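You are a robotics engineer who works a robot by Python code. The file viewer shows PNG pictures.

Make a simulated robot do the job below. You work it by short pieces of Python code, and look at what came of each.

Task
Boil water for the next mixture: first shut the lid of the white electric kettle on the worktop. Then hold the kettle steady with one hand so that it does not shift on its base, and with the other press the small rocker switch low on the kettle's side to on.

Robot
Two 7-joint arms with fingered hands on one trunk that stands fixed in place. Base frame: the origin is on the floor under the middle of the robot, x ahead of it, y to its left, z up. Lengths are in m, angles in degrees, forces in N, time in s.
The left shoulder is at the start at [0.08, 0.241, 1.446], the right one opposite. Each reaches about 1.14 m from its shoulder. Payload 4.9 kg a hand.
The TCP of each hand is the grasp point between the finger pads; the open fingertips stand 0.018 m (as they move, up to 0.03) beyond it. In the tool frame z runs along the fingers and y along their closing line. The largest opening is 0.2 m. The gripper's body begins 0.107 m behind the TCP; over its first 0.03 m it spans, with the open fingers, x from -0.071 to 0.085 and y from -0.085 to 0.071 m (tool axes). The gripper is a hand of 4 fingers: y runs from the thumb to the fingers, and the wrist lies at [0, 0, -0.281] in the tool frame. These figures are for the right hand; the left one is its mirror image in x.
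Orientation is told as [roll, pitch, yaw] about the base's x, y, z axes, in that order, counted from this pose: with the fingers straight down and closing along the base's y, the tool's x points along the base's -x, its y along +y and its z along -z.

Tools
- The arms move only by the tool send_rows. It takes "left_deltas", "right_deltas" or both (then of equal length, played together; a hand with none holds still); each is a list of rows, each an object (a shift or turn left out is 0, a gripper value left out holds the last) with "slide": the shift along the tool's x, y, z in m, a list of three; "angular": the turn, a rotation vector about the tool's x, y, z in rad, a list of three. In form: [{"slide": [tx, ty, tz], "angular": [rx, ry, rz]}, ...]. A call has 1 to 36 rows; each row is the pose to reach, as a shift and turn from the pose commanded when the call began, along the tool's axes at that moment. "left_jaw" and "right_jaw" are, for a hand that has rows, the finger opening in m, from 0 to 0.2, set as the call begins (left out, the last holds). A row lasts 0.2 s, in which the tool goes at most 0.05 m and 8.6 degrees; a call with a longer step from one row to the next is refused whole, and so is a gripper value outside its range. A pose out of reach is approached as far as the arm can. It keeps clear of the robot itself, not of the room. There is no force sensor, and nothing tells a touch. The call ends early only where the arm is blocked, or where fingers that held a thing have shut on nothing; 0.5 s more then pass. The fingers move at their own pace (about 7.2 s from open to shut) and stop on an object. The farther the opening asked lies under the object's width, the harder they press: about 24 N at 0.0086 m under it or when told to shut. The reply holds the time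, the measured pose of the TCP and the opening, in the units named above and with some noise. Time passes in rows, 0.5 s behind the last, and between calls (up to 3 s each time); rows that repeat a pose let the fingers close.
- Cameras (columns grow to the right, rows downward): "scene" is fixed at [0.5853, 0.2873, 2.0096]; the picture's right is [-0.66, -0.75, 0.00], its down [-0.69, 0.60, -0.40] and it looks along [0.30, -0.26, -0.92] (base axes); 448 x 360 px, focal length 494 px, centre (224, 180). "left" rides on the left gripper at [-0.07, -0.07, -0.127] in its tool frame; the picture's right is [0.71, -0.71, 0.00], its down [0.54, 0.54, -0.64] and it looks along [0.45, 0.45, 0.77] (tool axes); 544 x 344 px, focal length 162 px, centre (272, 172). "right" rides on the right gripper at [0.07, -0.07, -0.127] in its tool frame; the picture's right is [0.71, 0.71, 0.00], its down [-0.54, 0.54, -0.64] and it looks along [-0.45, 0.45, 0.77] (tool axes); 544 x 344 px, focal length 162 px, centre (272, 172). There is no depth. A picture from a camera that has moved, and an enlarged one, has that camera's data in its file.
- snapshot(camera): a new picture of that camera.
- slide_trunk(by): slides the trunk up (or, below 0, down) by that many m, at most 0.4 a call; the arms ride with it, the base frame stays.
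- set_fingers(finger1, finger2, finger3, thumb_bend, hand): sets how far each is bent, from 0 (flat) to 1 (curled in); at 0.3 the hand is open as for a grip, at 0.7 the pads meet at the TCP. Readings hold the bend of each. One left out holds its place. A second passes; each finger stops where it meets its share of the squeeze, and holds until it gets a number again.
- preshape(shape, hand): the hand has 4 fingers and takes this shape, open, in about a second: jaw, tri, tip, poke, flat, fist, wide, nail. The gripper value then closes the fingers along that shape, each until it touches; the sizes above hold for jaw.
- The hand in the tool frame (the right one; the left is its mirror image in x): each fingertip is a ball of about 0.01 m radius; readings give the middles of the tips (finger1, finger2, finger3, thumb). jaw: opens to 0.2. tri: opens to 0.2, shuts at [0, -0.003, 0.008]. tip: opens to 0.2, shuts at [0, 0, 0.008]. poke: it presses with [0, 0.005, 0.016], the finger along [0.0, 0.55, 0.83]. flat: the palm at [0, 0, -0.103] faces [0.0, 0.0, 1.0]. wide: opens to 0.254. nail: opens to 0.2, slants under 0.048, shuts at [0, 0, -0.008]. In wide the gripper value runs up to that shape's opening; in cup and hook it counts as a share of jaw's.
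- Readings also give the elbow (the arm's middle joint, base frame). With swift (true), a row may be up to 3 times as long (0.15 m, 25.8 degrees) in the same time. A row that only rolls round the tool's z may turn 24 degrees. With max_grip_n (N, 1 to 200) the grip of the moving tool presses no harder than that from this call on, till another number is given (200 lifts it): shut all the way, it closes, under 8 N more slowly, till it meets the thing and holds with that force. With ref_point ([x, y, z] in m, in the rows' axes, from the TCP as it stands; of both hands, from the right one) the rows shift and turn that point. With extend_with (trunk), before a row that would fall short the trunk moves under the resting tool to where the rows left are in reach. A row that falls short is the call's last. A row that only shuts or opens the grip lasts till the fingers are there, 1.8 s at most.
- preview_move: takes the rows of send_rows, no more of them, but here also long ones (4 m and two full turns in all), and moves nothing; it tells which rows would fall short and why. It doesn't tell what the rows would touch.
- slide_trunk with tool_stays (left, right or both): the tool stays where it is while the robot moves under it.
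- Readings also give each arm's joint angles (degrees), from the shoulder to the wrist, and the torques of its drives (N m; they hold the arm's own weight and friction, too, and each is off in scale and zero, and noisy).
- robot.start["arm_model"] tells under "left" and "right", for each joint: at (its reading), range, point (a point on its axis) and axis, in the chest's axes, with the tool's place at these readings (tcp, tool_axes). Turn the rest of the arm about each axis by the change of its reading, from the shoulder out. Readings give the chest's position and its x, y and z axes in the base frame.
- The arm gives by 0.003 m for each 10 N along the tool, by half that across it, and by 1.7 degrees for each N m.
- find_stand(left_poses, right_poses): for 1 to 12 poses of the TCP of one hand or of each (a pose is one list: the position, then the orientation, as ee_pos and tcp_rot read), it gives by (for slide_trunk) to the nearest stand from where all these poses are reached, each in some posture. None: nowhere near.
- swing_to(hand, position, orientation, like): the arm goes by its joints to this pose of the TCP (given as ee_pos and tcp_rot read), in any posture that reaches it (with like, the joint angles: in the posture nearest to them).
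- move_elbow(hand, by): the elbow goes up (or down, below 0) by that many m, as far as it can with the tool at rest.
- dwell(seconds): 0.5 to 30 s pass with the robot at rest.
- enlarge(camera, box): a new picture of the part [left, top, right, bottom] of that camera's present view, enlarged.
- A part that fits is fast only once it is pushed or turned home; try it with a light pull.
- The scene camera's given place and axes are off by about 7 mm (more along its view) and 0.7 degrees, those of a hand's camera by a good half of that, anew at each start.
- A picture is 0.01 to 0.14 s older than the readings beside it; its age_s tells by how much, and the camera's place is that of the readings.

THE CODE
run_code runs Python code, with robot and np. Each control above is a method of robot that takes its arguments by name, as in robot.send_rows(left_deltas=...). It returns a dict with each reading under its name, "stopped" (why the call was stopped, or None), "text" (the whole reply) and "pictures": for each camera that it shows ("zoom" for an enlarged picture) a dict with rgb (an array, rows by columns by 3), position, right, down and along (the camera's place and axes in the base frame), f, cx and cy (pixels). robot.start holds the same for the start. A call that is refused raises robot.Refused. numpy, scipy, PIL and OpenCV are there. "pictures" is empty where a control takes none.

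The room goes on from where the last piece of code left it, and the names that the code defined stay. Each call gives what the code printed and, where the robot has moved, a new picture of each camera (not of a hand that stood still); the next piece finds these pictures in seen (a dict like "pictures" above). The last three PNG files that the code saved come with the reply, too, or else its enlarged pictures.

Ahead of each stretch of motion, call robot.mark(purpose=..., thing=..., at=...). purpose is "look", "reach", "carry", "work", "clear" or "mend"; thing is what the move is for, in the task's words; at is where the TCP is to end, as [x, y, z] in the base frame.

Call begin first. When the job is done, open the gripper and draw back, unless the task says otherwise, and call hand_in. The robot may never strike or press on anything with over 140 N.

Request:
begin()

```text
The code runs in /workdir/runs/start0.
time_s: 0.0
left_ee_pos: [0.5308, 0.253, 1.4286]
left_tcp_rot: [0.1, 0.1, 0.0]
left_grip_width: 0.1999
left_shape: jaw
left_bend: [0.3, 0.3, 0.3, 0.3]
left_fingertips: [[-0.1101, -0.0004, 0.0078], [0.0006, 0.1102, 0.0089], [0.1104, 0.0004, 0.0073], [0.0006, -0.1098, 0.0082]]
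left_joint angles: [-51.9, 96.8, 57.0, 117.7, -113.0, -115.1, 17.0]
left_joint torques: [0.71, 19.2, -12.15, -3.45, -0.03, -0.15, -0.23]
left_elbow: [0.38, -0.0834, 1.5195]
right_ee_pos: [0.5544, -0.1961, 1.3573]
right_tcp_rot: [0.1, 0.1, 0.0]
right_grip_width: 0.1997
right_shape: jaw
right_bend: [0.3, 0.3, 0.3, 0.3]
right_fingertips: [[0.1084, -0.0004, 0.008], [-0.0004, 0.1091, 0.0074], [-0.1091, 0.0002, 0.0081], [0.0003, -0.1104, 0.008]]
right_joint angles: [46.5, 88.8, -61.6, 119.0, 103.4, -115.2, -14.9]
right_joint torques: [-0.45, 27.97, 13.75, -3.77, 0.05, 0.27, 0.33]
right_elbow: [0.4155, -0.5398, 1.4577]
trunk travel left (down, up): [-0.464, 0.376]
chest position: [0.0054, -0.003, 1.445]
chest axes: [[1.0, 0.0004, -0.0044], [-0.0004, 1.0, 0.0017], [0.0044, -0.0017, 1.0]]
at 0 s; pictures: scene, right, left
```

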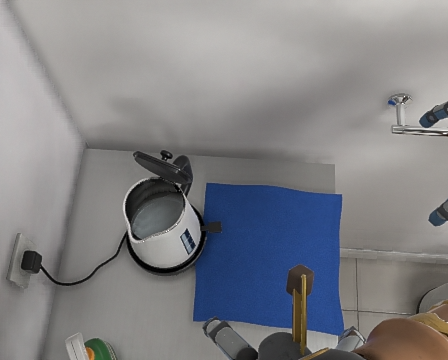

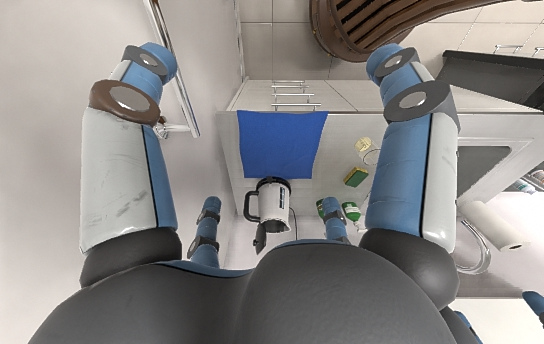

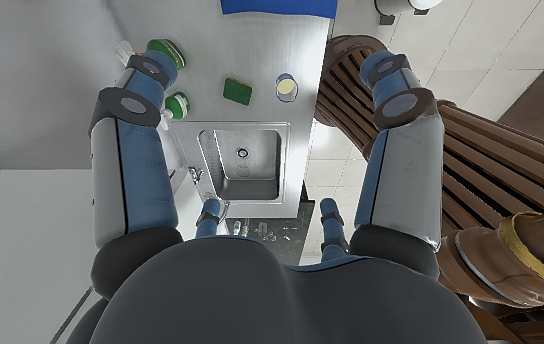

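```python
import json
from PIL import Image
s=robot.start
print(s.keys())
for k,p in s['pictures'].items():
    print(k,{a:(np.round(b,4).tolist() if a!='rgb' else b.shape) for a,b in p.items()})
print(s['arm_model'])
z1=robot.enlarge(camera='scene',box=[110,140,240,285])
z2=robot.enlarge(camera='right',box=[225,160,315,265])
for z in (z1,z2):
    print(z['text'])
    p=z['pictures']['zoom'];print({a:(np.round(b,4).tolist() if a!='rgb' else b.shape) for a,b in p.items()})
```

```text
dict_keys(['stopped', 'text', 'time_s', 'left_ee_pos', 'left_tcp_rot', 'left_grip_width', 'left_shape', 'left_bend', 'left_fingertips', 'left_joint angles', 'left_joint torques', 'left_elbow', 'right_ee_pos', 'right_tcp_rot', 'right_grip_width', 'right_shape', 'right_bend', 'right_fingertips', 'right_joint angles', 'right_joint torques', 'right_elbow', 'trunk travel left (down, up)', 'chest position', 'chest axes', 'pictures', 'arm_model'])
scene {'position': [0.5853, 0.2873, 2.0096], 'right': [-0.6571, -0.7538, 0.0], 'down': [-0.6914, 0.6026, -0.3985], 'along': [0.3004, -0.2618, -0.9172], 'f': 494.5, 'cx': 224.0, 'cy': 180.0, 'age_s': 0.1, 'rgb': (360, 448, 3)}
right {'position': [0.4855, -0.2664, 1.4839], 'right': [-0.7069, 0.7073, 0.0009], 'down': [0.5417, 0.5407, 0.6436], 'along': [0.4546, 0.4554, -0.7654], 'f': 161.7, 'cx': 272.0, 'cy': 172.0, 'age_s': 0.04, 'rgb': (344, 544, 3)}
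left {'position': [0.6007, 0.1838, 1.5549], 'right': [-0.7071, -0.7071, -0.0009], 'down': [-0.5415, 0.5408, 0.6436], 'along': [-0.4546, 0.4556, -0.7653], 'f': 161.7, 'cx': 272.0, 'cy': 172.0, 'age_s': 0.024, 'rgb': (344, 544, 3)}
{'left': {'at': [-51.92, 96.8, 56.97, 117.7, -112.96, -115.08, 17.02], 'range': [[-107.0, 107.0], [-66.0, 124.0], [-147.0, 147.0], [2.0, 147.0], [-164.0, 164.0], [-115.0, 115.0], [-172.0, 172.0]], 'point': [[0.0731, 0.2436, 0.1104], [0.0736, 0.2434, 0.0001], [0.1557, 0.1386, 0.0165], [0.3728, -0.0825, 0.0773], [0.4418, 0.0143, 0.1482], [0.5155, 0.2577, 0.2672], [0.516, 0.2575, 0.1972]], 'axis': [[-0.0044, 0.0017, 1.0], [-0.7872, -0.6167, -0.0024], [-0.6119, 0.7814, -0.1224], [-0.4939, -0.2566, 0.8308], [-0.2625, -0.8669, -0.4238], [0.9559, -0.2935, 0.0081], [-0.0077, 0.0025, 1.0]], 'slides': [False, False, False, False, False, False, False], 'tcp': [0.5176, 0.257, -0.0135], 'tool_axes': [[-1.0, 0.0009, -0.0077], [0.0009, 1.0, -0.0025], [0.0077, -0.0025, -1.0]]}, 'right': {'at': [46.51, 88.84, -61.63, 118.99, 103.37, -115.17, -14.85], 'range': [[-107.0, 107.0], [-66.0, 124.0], [-147.0, 147.0], [2.0, 147.0], [-164.0, 164.0], [-115.0, 115.0], [-172.0, 172.0]], 'point': [[0.0731, -0.2383, 0.1112], [0.0736, -0.2384, 0.0009], [0.1659, -0.3358, -0.0012], [0.4079, -0.538, 0.0135], [0.476, -0.4366, 0.0787], [0.5402, -0.1907, 0.1979], [0.5408, -0.1909, 0.1279]], 'axis': [[0.0044, -0.0017, -1.0], [-0.7255, -0.6882, -0.002], [0.6881, -0.7254, -0.0159], [-0.3365, -0.3384, 0.8788], [0.2289, 0.8758, 0.4249], [0.9665, -0.2565, 0.0081], [0.0077, -0.0025, -1.0]], 'slides': [False, False, False, False, False, False, False], 'tcp': [0.5424, -0.1914, -0.0828], 'tool_axes': [[-1.0, 0.0002, -0.0077], [0.0002, 1.0, -0.0025], [0.0077, -0.0025, -1.0]]}}
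2.48 times; it has an f, cx and cy of its own
{'position': [0.5853, 0.2873, 2.0096], 'right': [-0.6571, -0.7538, 0.0], 'down': [-0.6914, 0.6026, -0.3985], 'along': [0.3004, -0.2618, -0.9172], 'f': 1227.8, 'cx': 345.7, 'cy': 99.3, 'age_s': 0.1, 'rgb': (360, 448, 3)}
3.28 times; it has an f, cx and cy of its own
{'position': [0.4855, -0.2664, 1.4839], 'right': [-0.7069, 0.7073, 0.0009], 'down': [0.5417, 0.5407, 0.6436], 'along': [0.4546, 0.4554, -0.7654], 'f': 529.6, 'cx': 278.6, 'cy': 39.3, 'age_s': 0.04, 'rgb': (344, 544, 3)}
at 0 s; pictures: 002_zoom.png, 003_zoom.png
```

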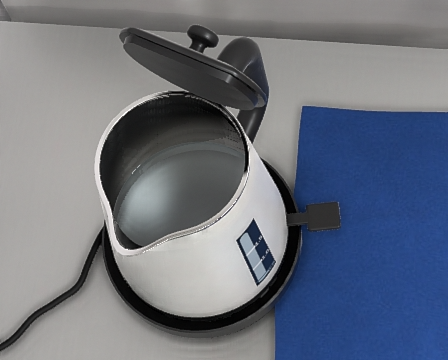

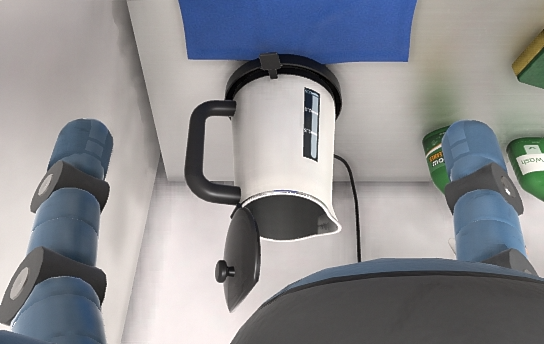

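```python
import os
def zz(cam,box,name,scale=2):
    z=robot.enlarge(camera=cam,box=box);p=z['pictures']['zoom']
    im=Image.fromarray(np.asarray(p['rgb']).astype(np.uint8));im=im.resize((im.width*scale,im.height*scale),Image.LANCZOS);im.save(name)
    q=dict(p);q['f']=p['f']*scale;q['cx']=p['cx']*scale;q['cy']=p['cy']*scale;q['rgb']=np.array(im)
    return q
A=zz('scene',[105,142,245,282],'A.png')
B=zz('right',[225,170,315,260],'B.png')
C=zz('scene',[170,190,245,265],'C.png')
for q in (A,B,C):print(q['f'],q['cx'],q['cy'],q['rgb'].shape)
```

```text
2543.4 700.0 195.4 (720, 896, 3)
1235.8 559.2 15.2 (688, 1088, 3)
4747.6 606.4 -96.0 (720, 896, 3)
at 0 s; pictures: A.png, B.png, C.png
```

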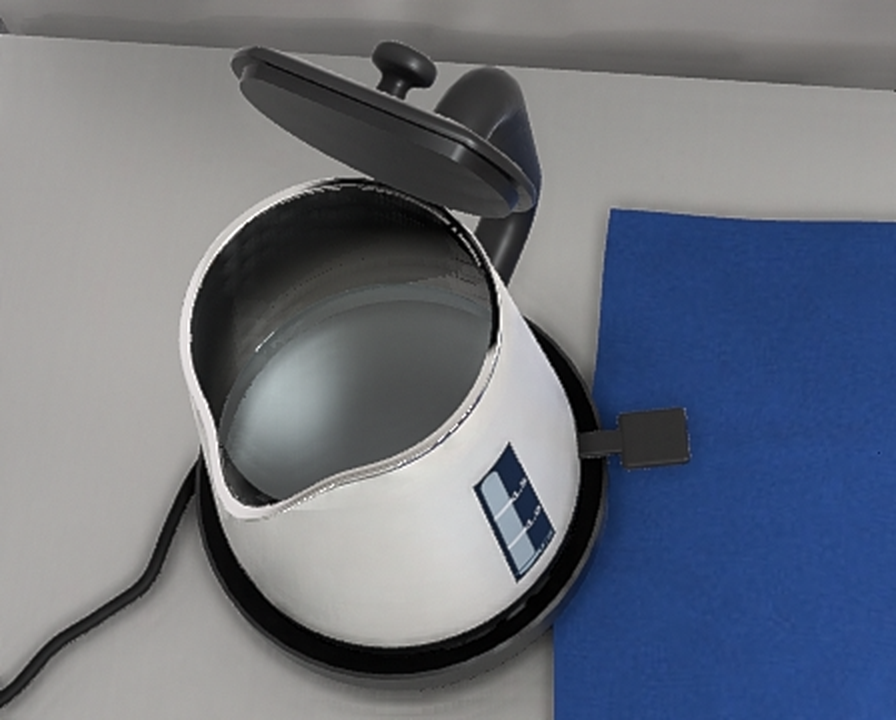

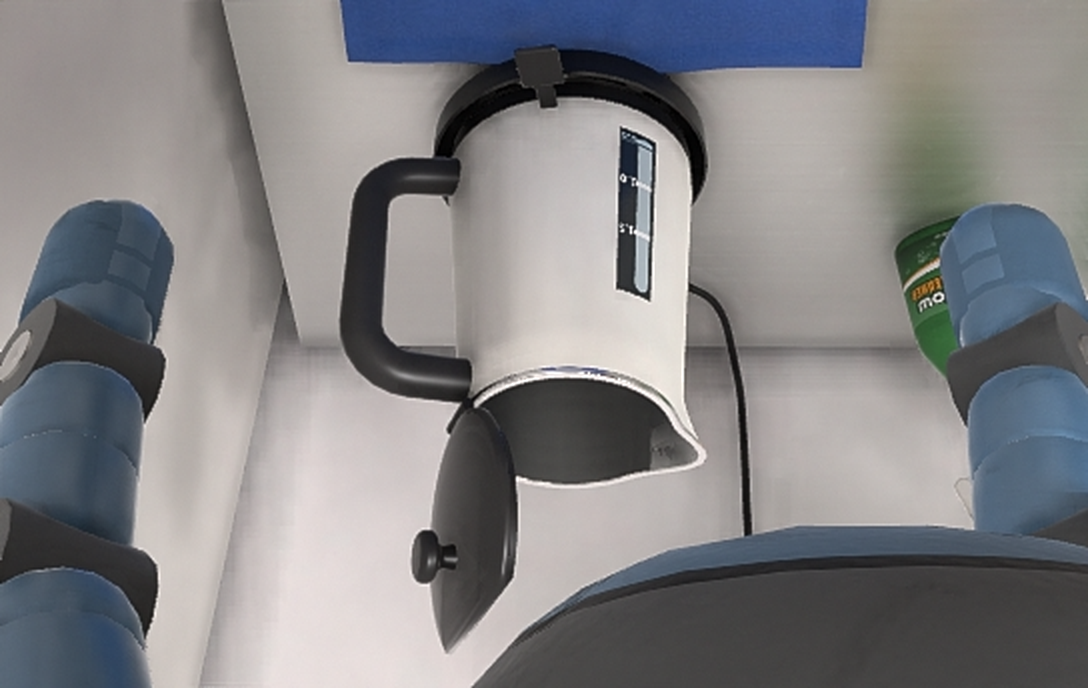

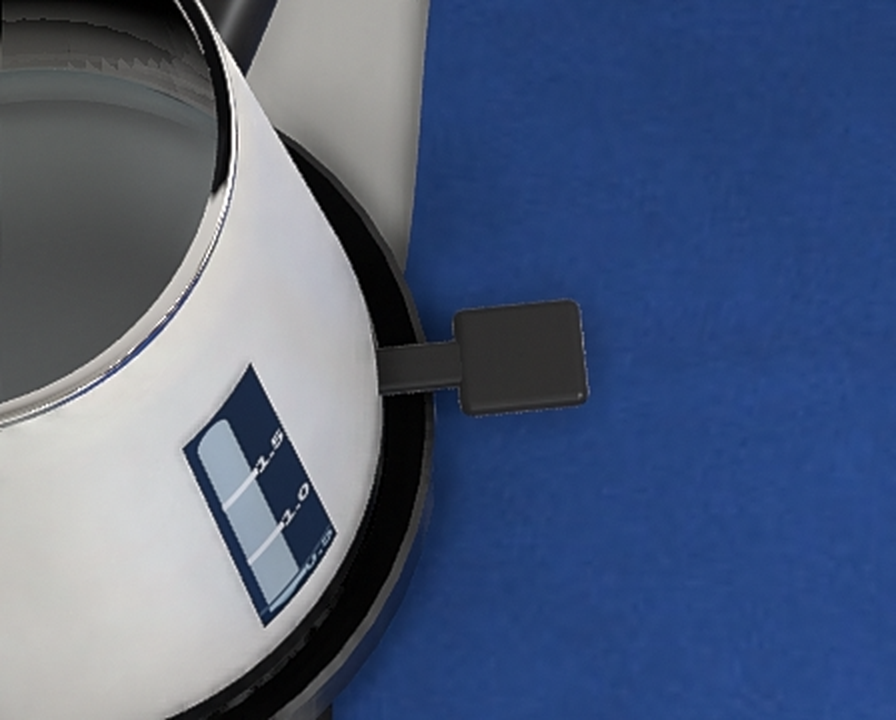

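```python
def ray(p,u,v):
    d=np.array(p['along'])+np.array(p['right'])*(u-p['cx'])/p['f']+np.array(p['down'])*(v-p['cy'])/p['f']
    return np.array(p['position']),d/np.linalg.norm(d)
def tri(*obs):
    M=np.zeros((3,3));b=np.zeros(3);R=[ray(*o) for o in obs]
    for o,d in R:
        P=np.eye(3)-np.outer(d,d);M+=P;b+=P@o
    x=np.linalg.solve(M,b)
    return x,[float(np.linalg.norm(np.cross(x-o,d))) for o,d in R]
def onz(p,u,v,z):
    o,d=ray(p,u,v);return o+d*(z-o[2])/d[2]
def proj(p,x):
    x=np.asarray(x)-np.array(p['position']);w=x@np.array(p['along'])
    return np.stack([p['cx']+p['f']*(x@np.array(p['right']))/w,p['cy']+p['f']*(x@np.array(p['down']))/w],-1)
np.set_printoptions(precision=4,suppress=True,linewidth=150)
S0=s['pictures']['scene'];R0=s['pictures']['right'];L0=s['pictures']['left']
pts={'sw':((A,655,437),(B,540,66)),'swroot':((A,581,445),(B,548,106)),'spout':((A,243,516),(B,705,457)),'knob':((A,405,60),(B,424,557)),
'win top L':((A,474,487),(B,650,301)),'win top R':((A,511,443),(B,617,290)),'win bot L':((A,517,582),(B,656,141)),'win bot R':((A,555,532),(B,620,126)),
'cloth c1':((A,611,210),(B,349,61)),'cloth c2':((S0,193,320),(B,862,67)),'cloth c3':((S0,342,195),(R0,237,110)),'cloth c4':((S0,343,334),(R0,328,112)),
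'corner':((S0,87,148),(B,300,345)),'corner2':((S0,335,165),(R0,217,111)),'handle top':((A,487,85),(B,365,375))}
for k,o in pts.items():
    print(k,*tri(*o))
```

```text
sw [0.8543 0.0765 0.938 ] [0.007938830716060255, 0.007938830716060306]
swroot [0.8735 0.1032 0.9386] [0.007161383181954272, 0.007161383181954464]
spout [0.8866 0.2434 1.1112] [0.006622926314953903, 0.0066229263149536555]
knob [0.9562 0.1032 1.1937] [0.006056789730152441, 0.006056789730152289]
win top L [0.8545 0.1664 1.0613] [0.006406229832345877, 0.0064062298323457325]
win top R [0.8588 0.1445 1.0631] [0.006016974562187866, 0.0060169745621878636]
win bot L [0.841  0.1647 0.949 ] [0.007798394335295594, 0.007798394335296066]
win bot R [0.8472 0.1387 0.9499] [0.007723003339741251, 0.007723003339740932]
cloth c1 [0.964  0.0116 0.8983] [0.008014068267452138, 0.008014068267452323]
cloth c2 [0.7329 0.2427 0.9054] [0.009005495895329185, 0.009005495895329313]
cloth c3 [ 0.7247 -0.2146  0.8984] [0.008060681261622476, 0.008060681261622427]
cloth c4 [0.4993 0.0182 0.9098] [0.008857951666676108, 0.008857951666676162]
corner [1.2346 0.1776 0.8976] [0.008603032240027059, 0.008603032240026877]
corner2 [ 0.7916 -0.2656  0.8796] [0.012304360650187439, 0.012304360650187512]
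handle top [0.9693 0.0639 1.1024] [0.005041813604428946, 0.005041813604429142]
at 0 s; pictures: none, as the robot has not moved
```

```python
from scipy.spatial.transform import Rotation as Rot
R00=np.diag([-1.,1,-1])
def rpy2R(r): return Rot.from_euler('xyz',r,degrees=True).as_matrix()@R00
def R2rpy(R): return Rot.from_matrix(R@R00.T).as_euler('xyz',degrees=True)
def pose(r,h): return np.array(r[h+'_ee_pos']),rpy2R(r[h+'_tcp_rot'])
for h in('left','right'):
    p,R=pose(s,h)
    for t in s[h+'_fingertips']:
        w=p+R@np.array(t);print(h,w,proj(S0,w),proj(s['pictures'][h],w))
D=zz('scene',[328,80,448,240],'D.png')
E=zz('scene',[180,240,380,360],'E.png')
F=zz('right',[130,60,400,260],'F.png')
p,R=pose(s,'right')
print([proj(D,p+R@np.array(t)) for t in s['right_fingertips']])
p,R=pose(s,'left')
print([proj(E,p+R@np.array(t)) for t in s['left_fingertips']])
```

```text
left [0.6409 0.2526 1.4206] [214.9321 333.2236] [164.598   72.9381]
left [0.5302 0.3632 1.4199] [203.4055 492.5636] [214.7419 207.9877]
left [0.4204 0.2534 1.4215] [356.769  505.1703] [330.7474 209.0378]
left [0.5302 0.1432 1.4202] [351.4885 343.866 ] [381.072   74.3347]
right [ 0.446  -0.1965  1.3495] [550.8354 228.6051] [379.004   74.9014]
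right [ 0.5548 -0.087   1.3501] [439.4048 221.6042] [330.3435 208.3124]
right [ 0.6635 -0.1959  1.349 ] [428.6681 126.368 ] [215.1279 207.6842]
right [ 0.5541 -0.3065  1.3491] [531.8667 131.9708] [164.8109  72.7271]
[array([1358.8586,  668.7375]), array([857.3869, 637.2314]), array([809.0686, 208.6399]), array([1273.4937,  233.854 ])]
[array([156.5713, 600.1163]), array([ 104.9266, 1314.0367]), array([ 792.0694, 1370.5206]), array([768.4104, 647.7991])]
at 0 s; pictures: D.png, E.png, F.png
```

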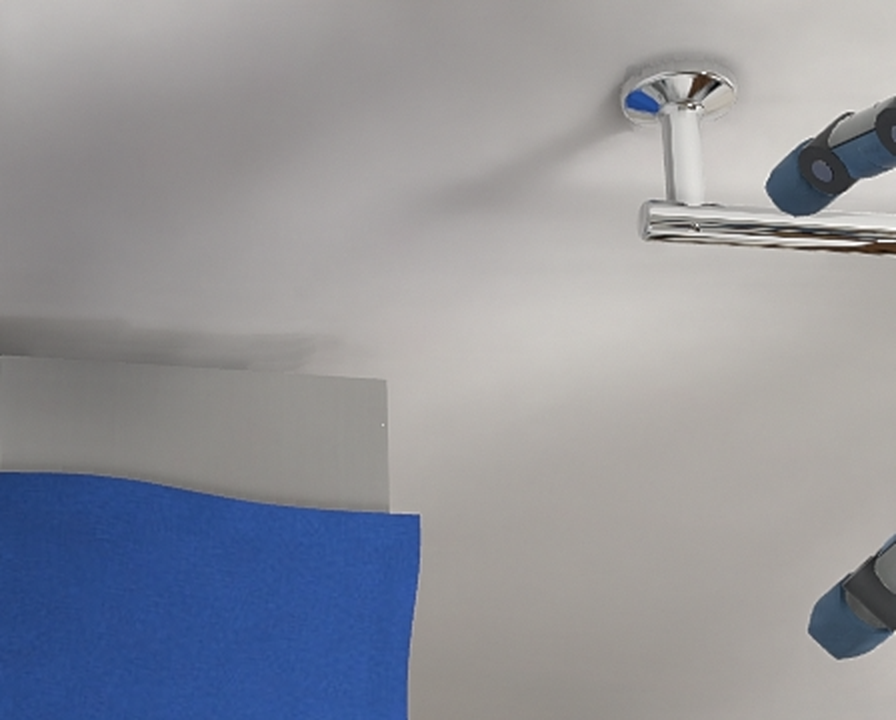

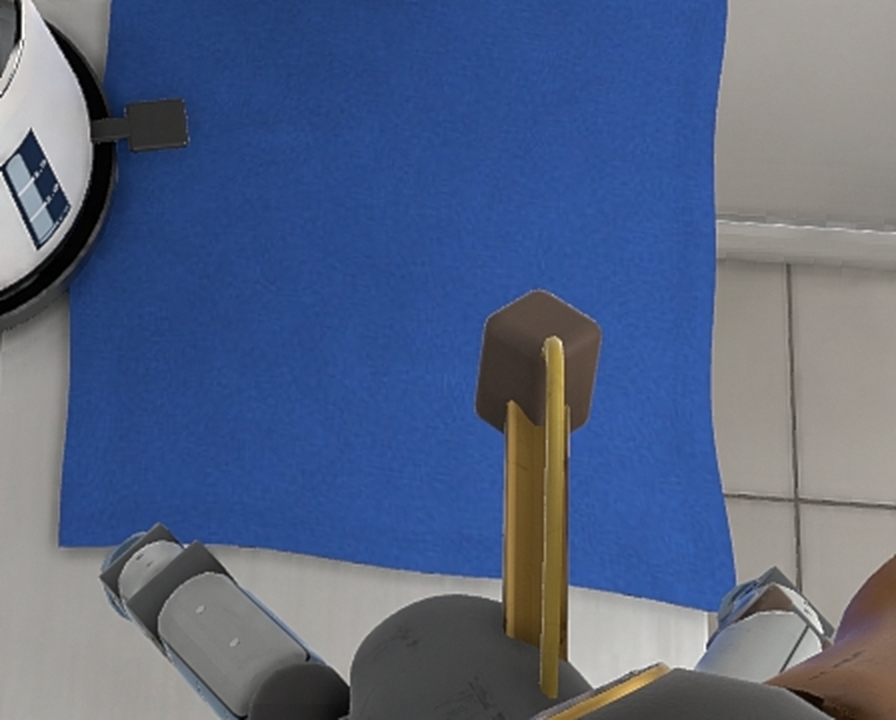

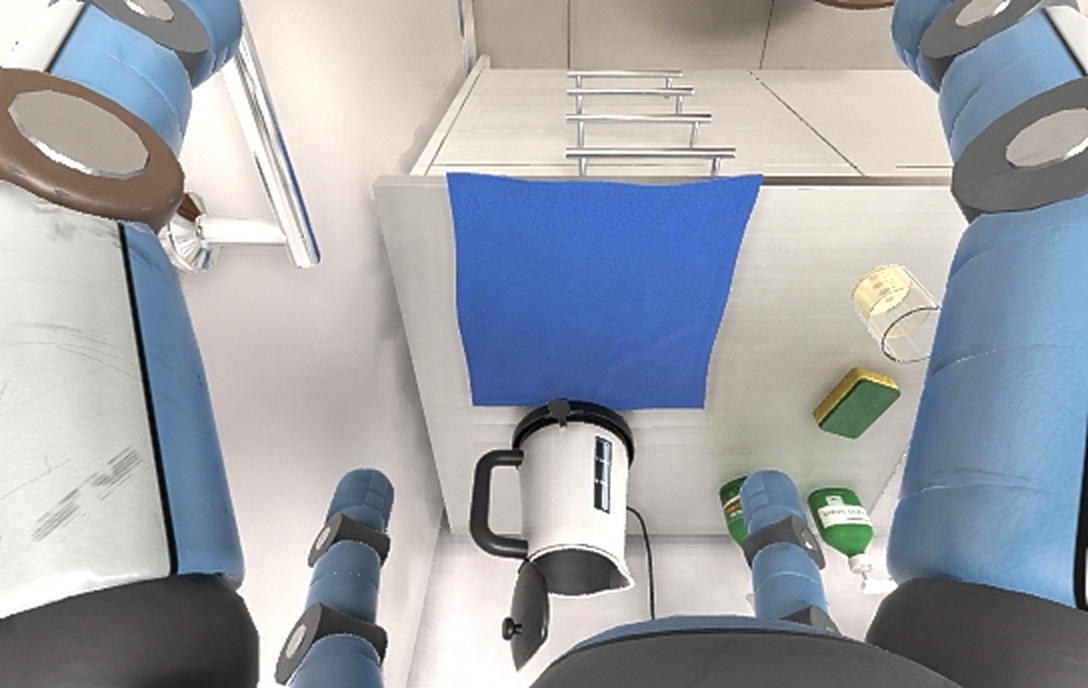

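```python
from scipy.optimize import least_squares
for q in (A,C,D,E,S0):q['cam']='scene'
for q in (B,F,R0):q['cam']='right'
L0['cam']='left'
def corr(p,c):
    M=np.array([p['right'],p['down'],p['along']]).T
    U,_,V=np.linalg.svd(M);M=U@V
    M2=M@Rot.from_rotvec(c[3:]).as_matrix()
    q=dict(p);q['position']=np.array(p['position'])+M@c[:3];q['right'],q['down'],q['along']=M2.T
    return q
pts['cloth c3']=((D,420,515),(F,447,172));pts['cloth c2']=((E,59,546),(B,862,67));pts.pop('cloth c4');pts['corner2']=((D,386,380),(F,373,187));pts.pop('handle top')
pts['rail']=((D,647,220),(F,307,262));pts['railbase']=((D,679,92),(F,183,233))
p,R=pose(s,'right');pl,Rl=pose(s,'left')
known=[(p+R@np.array([0,.1095,.008]),(D,843,626),6),(p+R@np.array([-.1095,0,.008]),(D,799,184),6),(pl+Rl@np.array([-.11,0,.008]),(E,140,570),8),(pl+Rl@np.array([0,-.11,.008]),(E,757,616),8),
 (p+R@np.array([0,.1095,.008]),(B,1003,270),15),(p+R@np.array([-.1095,0,.008]),(B,110,266),15)]
cams=['scene','right','left']
flat=['cloth c1','cloth c2','corner','corner2']
def BA(pts,known,flat):
    names=list(pts);x0=np.concatenate([np.zeros(18)]+[tri(*pts[n])[0] for n in names])
    sig=np.array([.005,.005,.009,.008,.008,.008]+[.003,.003,.004,.005,.005,.005]*2)
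    def res(x):
        r=list(x[:18]/sig);cache={}
        def cc(q):
            if id(q) not in cache: i=cams.index(q['cam']);cache[id(q)]=corr(q,x[6*i:6*i+6])
            return cache[id(q)]
        X=x[18:].reshape(-1,3)
        for n,w in zip(names,X):
            for q,u,v in pts[n]:
                sg=max(0.7,q['f']*0.0015)
                r+=list((proj(cc(q),w)-[u,v])/sg)
        for w,(q,u,v),sg in known: r+=list((proj(cc(q),w)-[u,v])/sg)
        zs=np.array([X[names.index(n)][2] for n in flat]);r+=list((zs-zs.mean())/.002)
        return np.array(r)
    o=least_squares(res,x0,loss='soft_l1')
    print('cost',o.cost,'n',len(o.fun));print(o.x[:18].reshape(3,6))
    return {c:o.x[6*i:6*i+6] for i,c in enumerate(cams)},dict(zip(names,o.x[18:].reshape(-1,3)))
CC,X=BA(pts,known,flat)
fix=lambda q:corr(q,CC[q['cam']])
for n in X:print(n,X[n],np.round(tri(*[(fix(q),u,v) for q,u,v in pts[n]])[1],4))
```

```text
cost 4.90259835417715 n 94
[[-0.0005  0.0012 -0.0004 -0.0096  0.0052 -0.0037]
 [ 0.001   0.0024  0.0016 -0.0047 -0.0011 -0.0032]
 [-0.      0.      0.      0.     -0.     -0.    ]]
sw [0.8458 0.0786 0.9467] [0.0003 0.0003]
swroot [0.865  0.1049 0.9473] [0.0005 0.0005]
spout [0.879  0.2441 1.1167] [0.0002 0.0002]
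knob [0.9474 0.1048 1.1986] [0.0003 0.0003]
win top L [0.8471 0.1676 1.0676] [0.0003 0.0003]
win top R [0.8513 0.1457 1.0696] [0.0007 0.0007]
win bot L [0.8332 0.1661 0.9568] [0.0002 0.0002]
win bot R [0.8392 0.1402 0.9578] [0.0001 0.0001]
cloth c1 [0.9527 0.0144 0.9099] [0.0002 0.0002]
cloth c2 [0.7259 0.2451 0.9106] [0.0002 0.0002]
cloth c3 [ 0.7171 -0.2092  0.9122] [0.0007 0.0007]
corner [1.2181 0.1784 0.91  ] [0.0002 0.0002]
corner2 [ 0.7848 -0.2539  0.9101] [0.0003 0.0003]
rail [ 0.7161 -0.2616  1.1754] [0.0002 0.0002]
railbase [ 0.751  -0.3228  1.1748] [0.001 0.001]
at 0 s; pictures: none, as the robot has not moved
```

```python
import cv2
Af,Bf=fix(A),fix(B)
def circ(c,r,n=720,u=(1,0,0),v=(0,1,0)):
    t=np.linspace(0,2*np.pi,n);return np.array(c)+r*(np.outer(np.cos(t),u)+np.outer(np.sin(t),v))
def fitcirc(obs,x0):
    def res(x):
        r=[]
        for q,P in obs:
            for u,v in P:
                w=onz(q,u,v,x[2]);r.append(np.hypot(*(w[:2]-x[:2]))-x[3])
        return np.array(r)
    o=least_squares(res,x0);print(o.x,np.abs(o.fun).max());return o.x
rim=fitcirc([(Af,[(180,330),(190,281),(225,230),(280,191),(340,176),(503,320),(497,365),(470,413),(430,449)]),(Bf,[(575,366),(520,372),(630,376),(575,487),(530,482),(485,391)])],[.9,.165,1.11,.065])
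bot=fitcirc([(Af,[(400,648),(330,636),(270,598),(480,630),(540,580),(575,510)]),(Bf,[(580,97),(520,103),(480,125),(640,112),(680,148)])],[.9,.165,.93,.075])
for u,v in [(622,411),(686,407),(691,463),(626,468)]:print(onz(Af,u,v,X['sw'][2]))
print(tri((Af,622,411),(Bf,521,86)),tri((Af,686,407),(Bf,515,49)),tri((Af,691,463),(Bf,558,45)),tri((Af,626,468),(Bf,565,82)),sep='\n')
for n in('sw','swroot','spout','knob'):
    d=X[n][:2]-rim[:2];print(n,np.degrees(np.arctan2(d[1],d[0])),np.hypot(*d))
G=zz('scene',[125,135,205,205],'G.png');G['cam']='scene'
H=zz('right',[240,205,300,260],'H.png');H['cam']='right'
```

```text
[0.9143 0.172  1.1159 0.0601] 0.0017103089117170567
[0.91   0.1698 0.9411 0.0793] 0.002121084237668422
[0.8647 0.0816 0.9467]
[0.8478 0.0592 0.9467]
[0.8271 0.0742 0.9467]
[0.8438 0.097  0.9467]
(array([0.8647, 0.0816, 0.9474]), [0.00015998056867322577, 0.00015998056867318845])
(array([0.8475, 0.0593, 0.9458]), [0.0005262918347481304, 0.0005262918347482801])
(array([0.8268, 0.0744, 0.9466]), [0.0003372159472198036, 0.0003372159472199526])
(array([0.8434, 0.0973, 0.9481]), [5.718498616265533e-05, 5.718498616259852e-05])
sw -126.23704698327101 0.11572991290164442
swroot -126.29048458012697 0.083181411694312
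spout 116.05281628692082 0.08029646746882846
knob -63.715040828354425 0.0749520342843773
at 0 s; pictures: G.png, H.png
```

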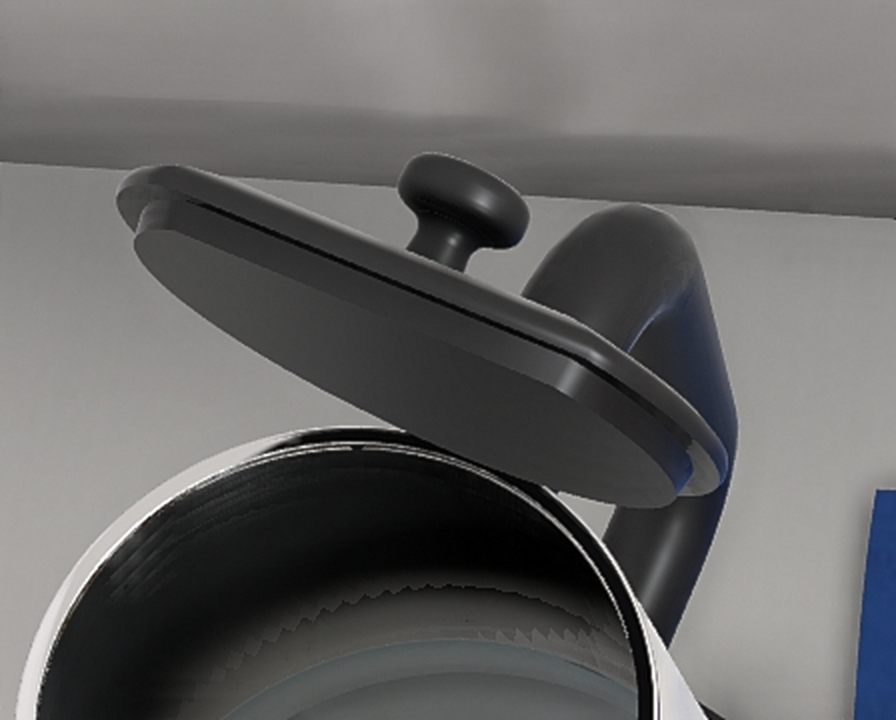

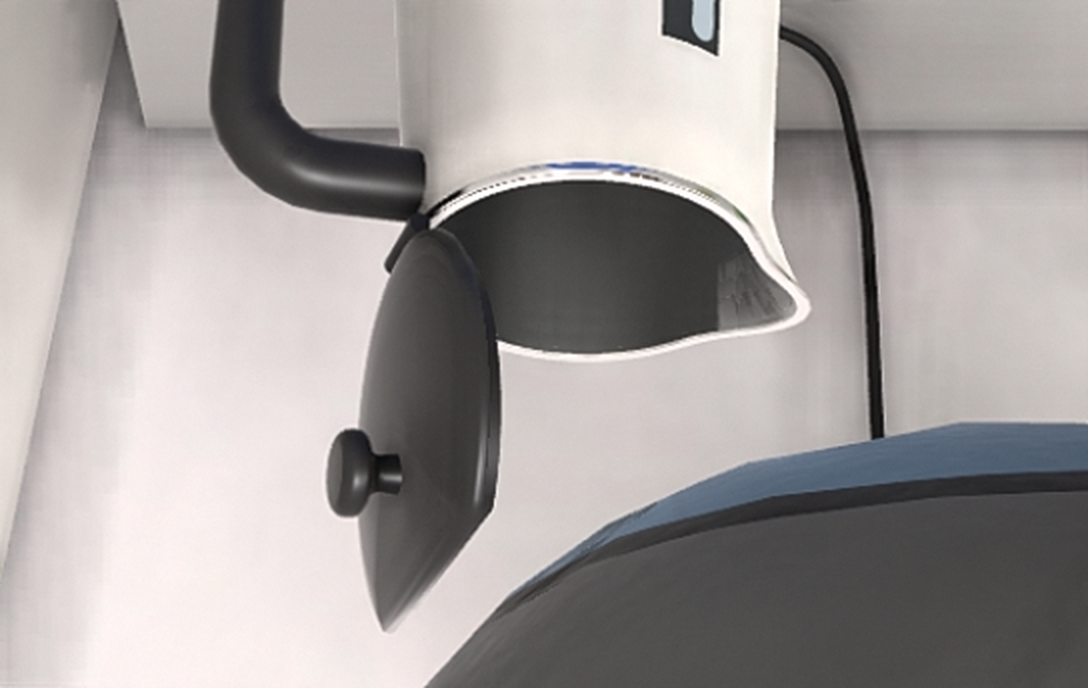

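```python
Gf,Hf=fix(G),fix(H)
K=np.array([0.9135,0.1715,0.]);a=np.radians(116.1)
es=np.array([np.cos(a),np.sin(a),0]);ez=np.array([0,0,1.]);et=np.cross(ez,es)
def kc(w):d=np.asarray(w)-K;return np.array([d@es,d@et,d[2]])
def kw(a,b,z):return K+a*es+b*et+z*ez
def onpl(q,u,v,b=0):
    o,d=ray(q,u,v);return o+d*((b-(o-K)@et)/(d@et))
for n,o in dict(near=((Gf,597,352),(Hf,492,508)),far=((Gf,185,180),(Hf,386,628)),knob=((Gf,464,200),(Hf,350,473))).items():
    w,e=tri(*o);print(n,kc(w),e)
for n,(u,v) in dict(hinge=(420,222),tab=(389,268),knobtop=(337,473),knobroot=(393,474),handleout=(212,100),handletop=(330,213),handlein=(424,185),chordmid=(440,570),knobu=(348,517),knobl=(348,429)).items():print(n,kc(onpl(Hf,u,v)))
print(es,et)
# wall
nw=np.array([-1,1,0])/2**.5
for n in('corner','corner2','rail','railbase','sw'):print(n,(X[n]-K)@nw)
```

```text
near [-0.0447  0.041   1.2239] [0.0022622392995176326, 0.0022622392995176577]
far [-0.0495 -0.0395  1.2235] [0.000918985709444602, 0.0009189857094444518]
knob [-0.0741 -0.001   1.1982] [2.4972934076681258e-05, 2.4972934077015765e-05]
hinge [-0.0581 -0.      1.1119]
tab [-0.0673 -0.      1.1304]
knobtop [-0.0782 -0.      1.1994]
knobroot [-0.0613  0.      1.1969]
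handleout [-0.132  -0.      1.0813]
handletop [-0.0883 -0.      1.1148]
handlein [-0.0575  0.      1.0978]
chordmid [-0.0453 -0.      1.2227]
knobu [-0.0738 -0.      1.2117]
knobl [-0.0761 -0.      1.1856]
[-0.4399  0.898   0.    ] [-0.898  -0.4399  0.    ]
corner -0.2104526091435405
corner2 -0.2097646245133642
rail -0.1666237632802502
railbase -0.2346336277922854
sw -0.017840557548330332
at 0 s; pictures: none, as the robot has not moved
```

```python
robot.mark(purpose='reach',thing='lid of the kettle',at=kw(-0.085,0.03,1.225).tolist())
r=robot.preshape(shape='poke',hand='right');print(r['text'])
```

```text
time_s: 1.6
left_ee_pos: [0.531, 0.2527, 1.4281]
left_tcp_rot: [0.1, 0.1, 0.0]
left_grip_width: 0.1999
left_shape: jaw
left_bend: [0.3, 0.3, 0.3, 0.3]
left_fingertips: [[-0.1101, -0.0004, 0.0078], [0.0006, 0.1102, 0.0089], [0.1104, 0.0004, 0.0073], [0.0006, -0.1098, 0.0082]]
left_joint angles: [-51.9, 96.7, 57.0, 117.7, -113.0, -115.1, 17.1]
left_joint torques: [1.45, 20.14, -11.98, -3.89, -0.11, -0.15, -0.18]
left_elbow: [0.3808, -0.086, 1.5197]
right_ee_pos: [0.5543, -0.1964, 1.3574]
right_tcp_rot: [0.1, 0.1, 0.0]
right_grip_width: 0.0
right_shape: poke
right_bend: [0.76, 0.75, 0.76, 0.78]
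right_fingertips: [[0.0319, -0.0002, -0.0356], [0.0002, 0.0323, -0.0347], [-0.0304, -0.0005, -0.0357], [0.0001, 0.0029, 0.007]]
right_joint angles: [46.5, 88.8, -61.6, 118.9, 103.4, -115.2, -14.9]
right_joint torques: [-0.95, 27.19, 13.27, -3.47, -0.07, 0.48, 0.23]
right_elbow: [0.4125, -0.5413, 1.4584]
trunk travel left (down, up): [-0.464, 0.376]
chest position: [0.0054, -0.003, 1.445]
chest axes: [[1.0, 0.0, -0.0044], [0.0, 1.0, 0.0017], [0.0044, -0.0017, 1.0]]
at 2 s; pictures: scene, right
```

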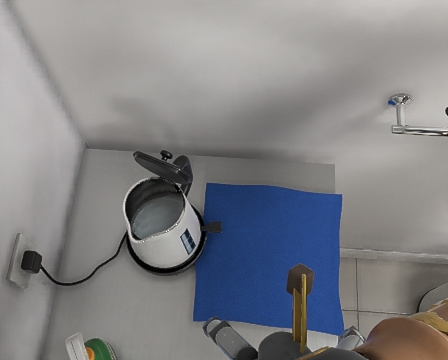

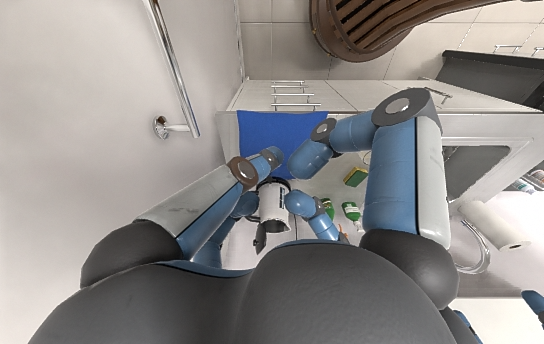

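```python
Rp=dict(seen['right']);Rp['cam']='right';Rp=fix(Rp)
p,R=pose(r,'right')
def intool(q,u,v,ax,val,p,R):
    o,d=ray(q,u,v);o=R.T@(o-p);d=R.T@d;return o+d*(val-o[ax])/d[ax]
print('f1 mid',intool(Rp,397,106,1,-.014,p,R),'f1 dist',intool(Rp,321,128,1,-.013,p,R))
print('th mid',intool(Rp,243,173,0,.014,p,R),'th dist',intool(Rp,272,162,0,.013,p,R))
R0f=fix(R0)
print('open f1 mid',intool(R0f,411,100,1,-.014,p,R),'dist',intool(R0f,393,61,1,-.013,p,R),'base',intool(R0f,410,255,1,0,p,R))
print('open f2 mid',intool(R0f,343,240,0,.014,p,R),'dist',intool(R0f,338,218,0,.013,p,R))
AM=s['arm_model']
def fk(h,q,rd):
    m=AM[h];T=np.eye(4);P=[];Ax=[]
    for i in range(7):
        pt=np.array(m['point'][i]);ax=np.array(m['axis'][i]);ax/=np.linalg.norm(ax)
        P.append(T[:3,:3]@pt+T[:3,3])
        Rr=Rot.from_rotvec(ax*np.radians(q[i]-m['at'][i])).as_matrix();Ti=np.eye(4);Ti[:3,:3]=Rr;Ti[:3,3]=pt-Rr@pt;T=T@Ti
    Cx=np.array(rd['chest axes']).T;c=np.array(rd['chest position'])
    return c+Cx@(T[:3,:3]@np.array(m['tcp'])+T[:3,3]),Cx@T[:3,:3]@np.array(m['tool_axes']).T,np.array([c+Cx@x for x in P])
for h in('left','right'):
    print(*fk(h,r[h+'_joint angles'],r),sep='\n')
def rows_for(p0,R0_,poses):
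    return [dict(slide=(R0_.T@(p-p0)).tolist(),angular=Rot.from_matrix(R0_.T@R).as_rotvec().tolist()) for p,R in poses]
def ori(head,tilt,yaw):
    # tool z leans by tilt toward heading; yaw is that of the untilted hand
    h=np.radians(head);ax=np.array([np.sin(h),-np.cos(h),0])
    return Rot.from_rotvec(ax*np.radians(tilt)).as_matrix()@rpy2R([0,0,yaw])
Rl1=ori(35,25,15);print(Rl1)
o=robot.preview_move(right_deltas=rows_for(p,R,[(kw(-0.1,0.03,1.215),Rl1)]));print(o['text'])
pl,Rl=pose(r,'left')
o=robot.preview_move(left_deltas=rows_for(pl,Rl,[(kw(0,0,1.2),ori(0,0,-19)),(kw(0,0,1.09),ori(0,0,-19))]));print(o['text'])
```

```text
f1 mid [ 0.0886 -0.014  -0.0566] f1 dist [ 0.0574 -0.013  -0.0292]
th mid [ 0.014  -0.0371 -0.058 ] th dist [ 0.013  -0.0132 -0.024 ]
open f1 mid [ 0.0928 -0.014  -0.0588] dist [ 0.1064 -0.013  -0.02  ] base [ 0.0612  0.     -0.1051]
open f2 mid [ 0.014   0.0757 -0.0562] dist [ 0.013   0.0852 -0.0286]
[0.5227 0.2541 1.429 ]
[[-1.     -0.0011  0.0011]
 [-0.0011  1.      0.0001]
 [-0.0011  0.0001 -1.    ]]
[[ 0.079   0.2404  1.5555]
 [ 0.079   0.2404  1.4452]
 [ 0.1612  0.1356  1.4608]
 [ 0.3787 -0.0856  1.5197]
 [ 0.4481  0.011   1.5905]
 [ 0.5225  0.2541  1.7097]
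 [ 0.5225  0.2541  1.6397]]
[ 0.5477 -0.1944  1.3596]
[[-1.      0.0003  0.0021]
 [ 0.0003  1.      0.0002]
 [-0.0021  0.0002 -1.    ]]
[[ 0.079  -0.2415  1.5555]
 [ 0.079  -0.2414  1.4452]
 [ 0.1713 -0.3388  1.4424]
 [ 0.4134 -0.541   1.4555]
 [ 0.482  -0.4399  1.5207]
 [ 0.5471 -0.1944  1.6403]
 [ 0.5473 -0.1944  1.5703]]
[[-0.8938 -0.2851  0.3462]
 [-0.2083  0.9475  0.2424]
 [-0.3971  0.1445 -0.9063]]
every row is in reach
right fingertips at the last pose, as now bent (base frame): [[0.889, 0.055, 1.236], [0.908, 0.092, 1.252], [0.945, 0.068, 1.261], [0.931, 0.074, 1.21]]
every row is in reach
left fingertips at the last pose, as now bent (base frame): [[1.016, 0.135, 1.084], [0.948, 0.275, 1.083], [0.808, 0.207, 1.083], [0.876, 0.067, 1.083]]
at 2 s; pictures: scene
```

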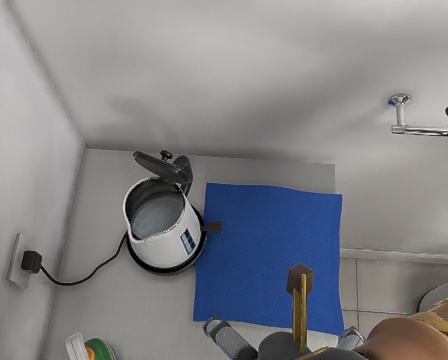

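```python
cmd={h:(np.mean([s[h+'_ee_pos'],r[h+'_ee_pos']],0),rpy2R([0.1,0.1,0])) for h in('left','right')}
def slerp(Ra,Rb,u):return Ra@Rot.from_rotvec(u*Rot.from_matrix(Ra.T@Rb).as_rotvec()).as_matrix()
def bez(P,u):
    P=[np.array(x,float) for x in P]
    while len(P)>1:P=[a*(1-u)+b*u for a,b in zip(P[:-1],P[1:])]
    return P[0]
def curve(h,ctrl,R1,n,rot_end=1.0):
    p0,Ra=cmd[h];out=[]
    for i in range(1,n+1):
        u=(1-np.cos(np.pi*i/n))/2;w=(1-np.cos(np.pi*min(1,i/n/rot_end)))/2
        out.append((bez([p0]+list(ctrl),u),slerp(Ra,R1,w)))
    return out
def brief(o,hs=('left','right')):
    print('t',o['time_s'],'stopped',o['stopped'],'chest',o['chest position'])
    for h in hs:
        for k in('ee_pos','tcp_rot','grip_width','fingertips','joint angles','joint torques','elbow'):print(' ',h,k,o[h+'_'+k])
        print('  err',np.array(o[h+'_ee_pos'])-cmd[h][0],'rot',np.degrees(Rot.from_matrix(pose(o,h)[1]@cmd[h][1].T).as_rotvec()),'elbow-wall',(np.array(o[h+'_elbow'])-K)@nw+.235)
def go(h,poses,preview=False,**kw_):
    rows=rows_for(*cmd[h],poses)
    if preview:
        o=robot.preview_move(**{h+'_deltas':rows});print(o['text']);return o
    o=robot.send_rows(**{h+'_deltas':rows},**kw_)
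    if o['stopped']:print(o['text']);cmd[h]=pose(o,h)
    else:cmd[h]=poses[-1]
    brief(o,(h,));return o
TIP=np.array([0,.003,.007])
Rlid=ori(42,27,18);print(Rlid, Rlid[:,1]@es)
pre=kw(-0.095,0.029,1.208)-Rlid@TIP
P=curve('right',[kw(-0.115,0.13,1.275),pre],Rlid,18)
print(max(np.linalg.norm(a[0]-b[0]) for a,b in zip(P[:-1],P[1:])))
o=go('right',P,preview=True)
if 'every row is in reach' in o['text']:
    robot.mark(purpose='reach',thing='lid of the kettle',at=pre.tolist())
    r1=go('right',P)
    I1=zz('scene',[105,110,265,270],'I1.png');I1['cam']='scene'
    I2=zz('right',[160,110,400,262],'I2.png');I2['cam']='right'
```

```text
[[-0.8771 -0.342   0.3374]
 [-0.2424  0.9214  0.3038]
 [-0.4147  0.1847 -0.891 ]] 0.9778785961303751
0.046404022204061084
every row is in reach
right fingertips at the last pose, as now bent (base frame): [[0.887, 0.051, 1.234], [0.904, 0.089, 1.252], [0.942, 0.066, 1.259], [0.928, 0.075, 1.209]]
t 6.3 stopped None chest [0.0082, -0.0007, 1.4446]
  right ee_pos [0.9283, 0.071, 1.2139]
  right tcp_rot [11.9, -24.3, 15.4]
  right grip_width 0.0
  right fingertips [[0.034, 0.0002, -0.0389], [-0.0002, 0.0342, -0.0387], [-0.0342, -0.0003, -0.0396], [-0.0003, -0.0003, 0.0073]]
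  right joint angles [12.6, 87.1, -81.4, 62.4, 79.8, -69.3, -58.4]
  right joint torques [-0.3, 41.28, 14.21, -0.03, -0.15, 1.21, 0.29]
  right elbow [0.5227, -0.2957, 1.4293]
  err [0.0004 0.0025 0.0002] rot [0.1142 0.2421 0.0301] elbow-wall 0.18097704191734765
at 6 s; pictures: scene, right, I1.png, I2.png
```

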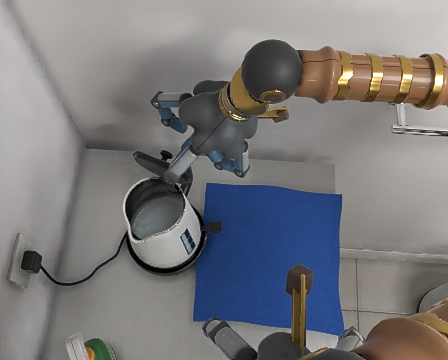

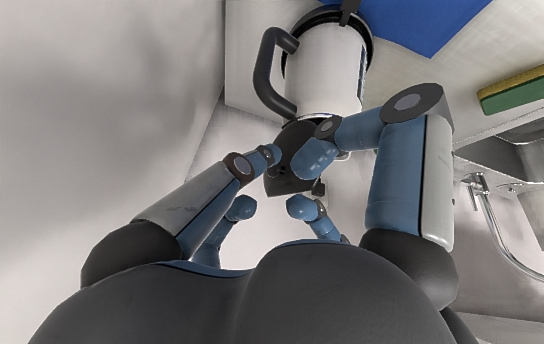

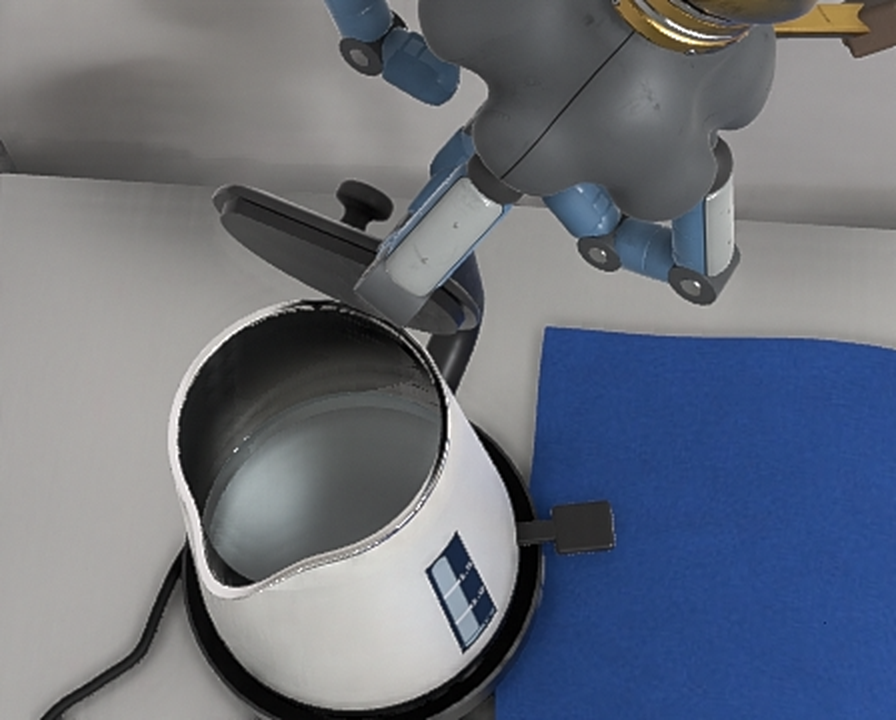

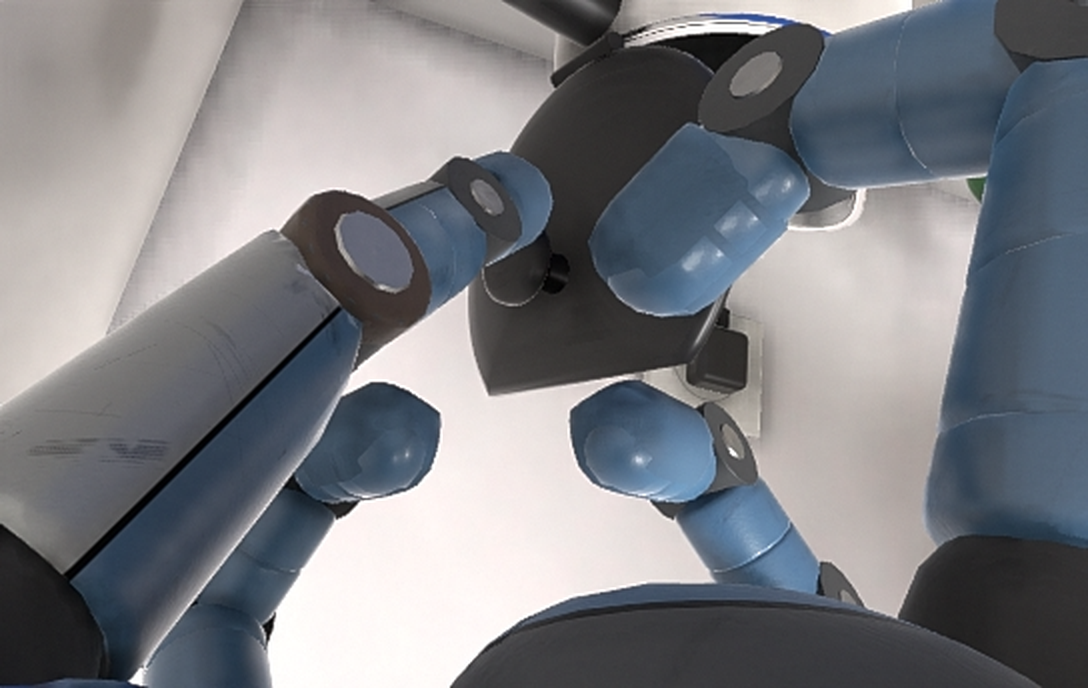

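```python
I3=zz('right',[230,0,420,135],'I3.png');I3['cam']='right'
I2f=fix(I2);I3f=fix(I3)
for n in('knob','spout'):print(n,proj(I2f,X[n]))
for n in('sw','swroot','win top R','win bot R','cloth c1'):print(n,proj(I3f,X[n]))
print(proj(I2f,kw(-.0447,.041,1.2239)),proj(I2f,kw(-.0495,-.0395,1.2235)))
def overlay(q,curves,name):
    im=np.ascontiguousarray(q['rgb']).astype(np.uint8).copy()
    for c in curves:
        for u,v in np.atleast_2d(proj(q,c)):
            if abs(u)<5000 and abs(v)<5000:cv2.circle(im,(int(round(u)),int(round(v))),2,(255,0,0),-1)
    Image.fromarray(im).save(name)
cur=[circ(rim[:3],rim[3],90),circ(bot[:3],bot[3],90),np.array(list(X.values()))]
overlay(I3f,cur,'O3.png');overlay(I2f,cur,'O2.png')
```

```text
knob [513.138  254.5239]
spout [843.7669 219.5265]
sw [690.7887 -17.2176]
swroot [631.304  125.0358]
win top R [709.0153 485.7128]
win bot R [732.3276 221.2728]
cloth c1 [ 276.2165 -122.1367]
[701.1566 347.3318] [496.4603 386.9113]
at 6 s; pictures: I3.png, O3.png, O2.png
```

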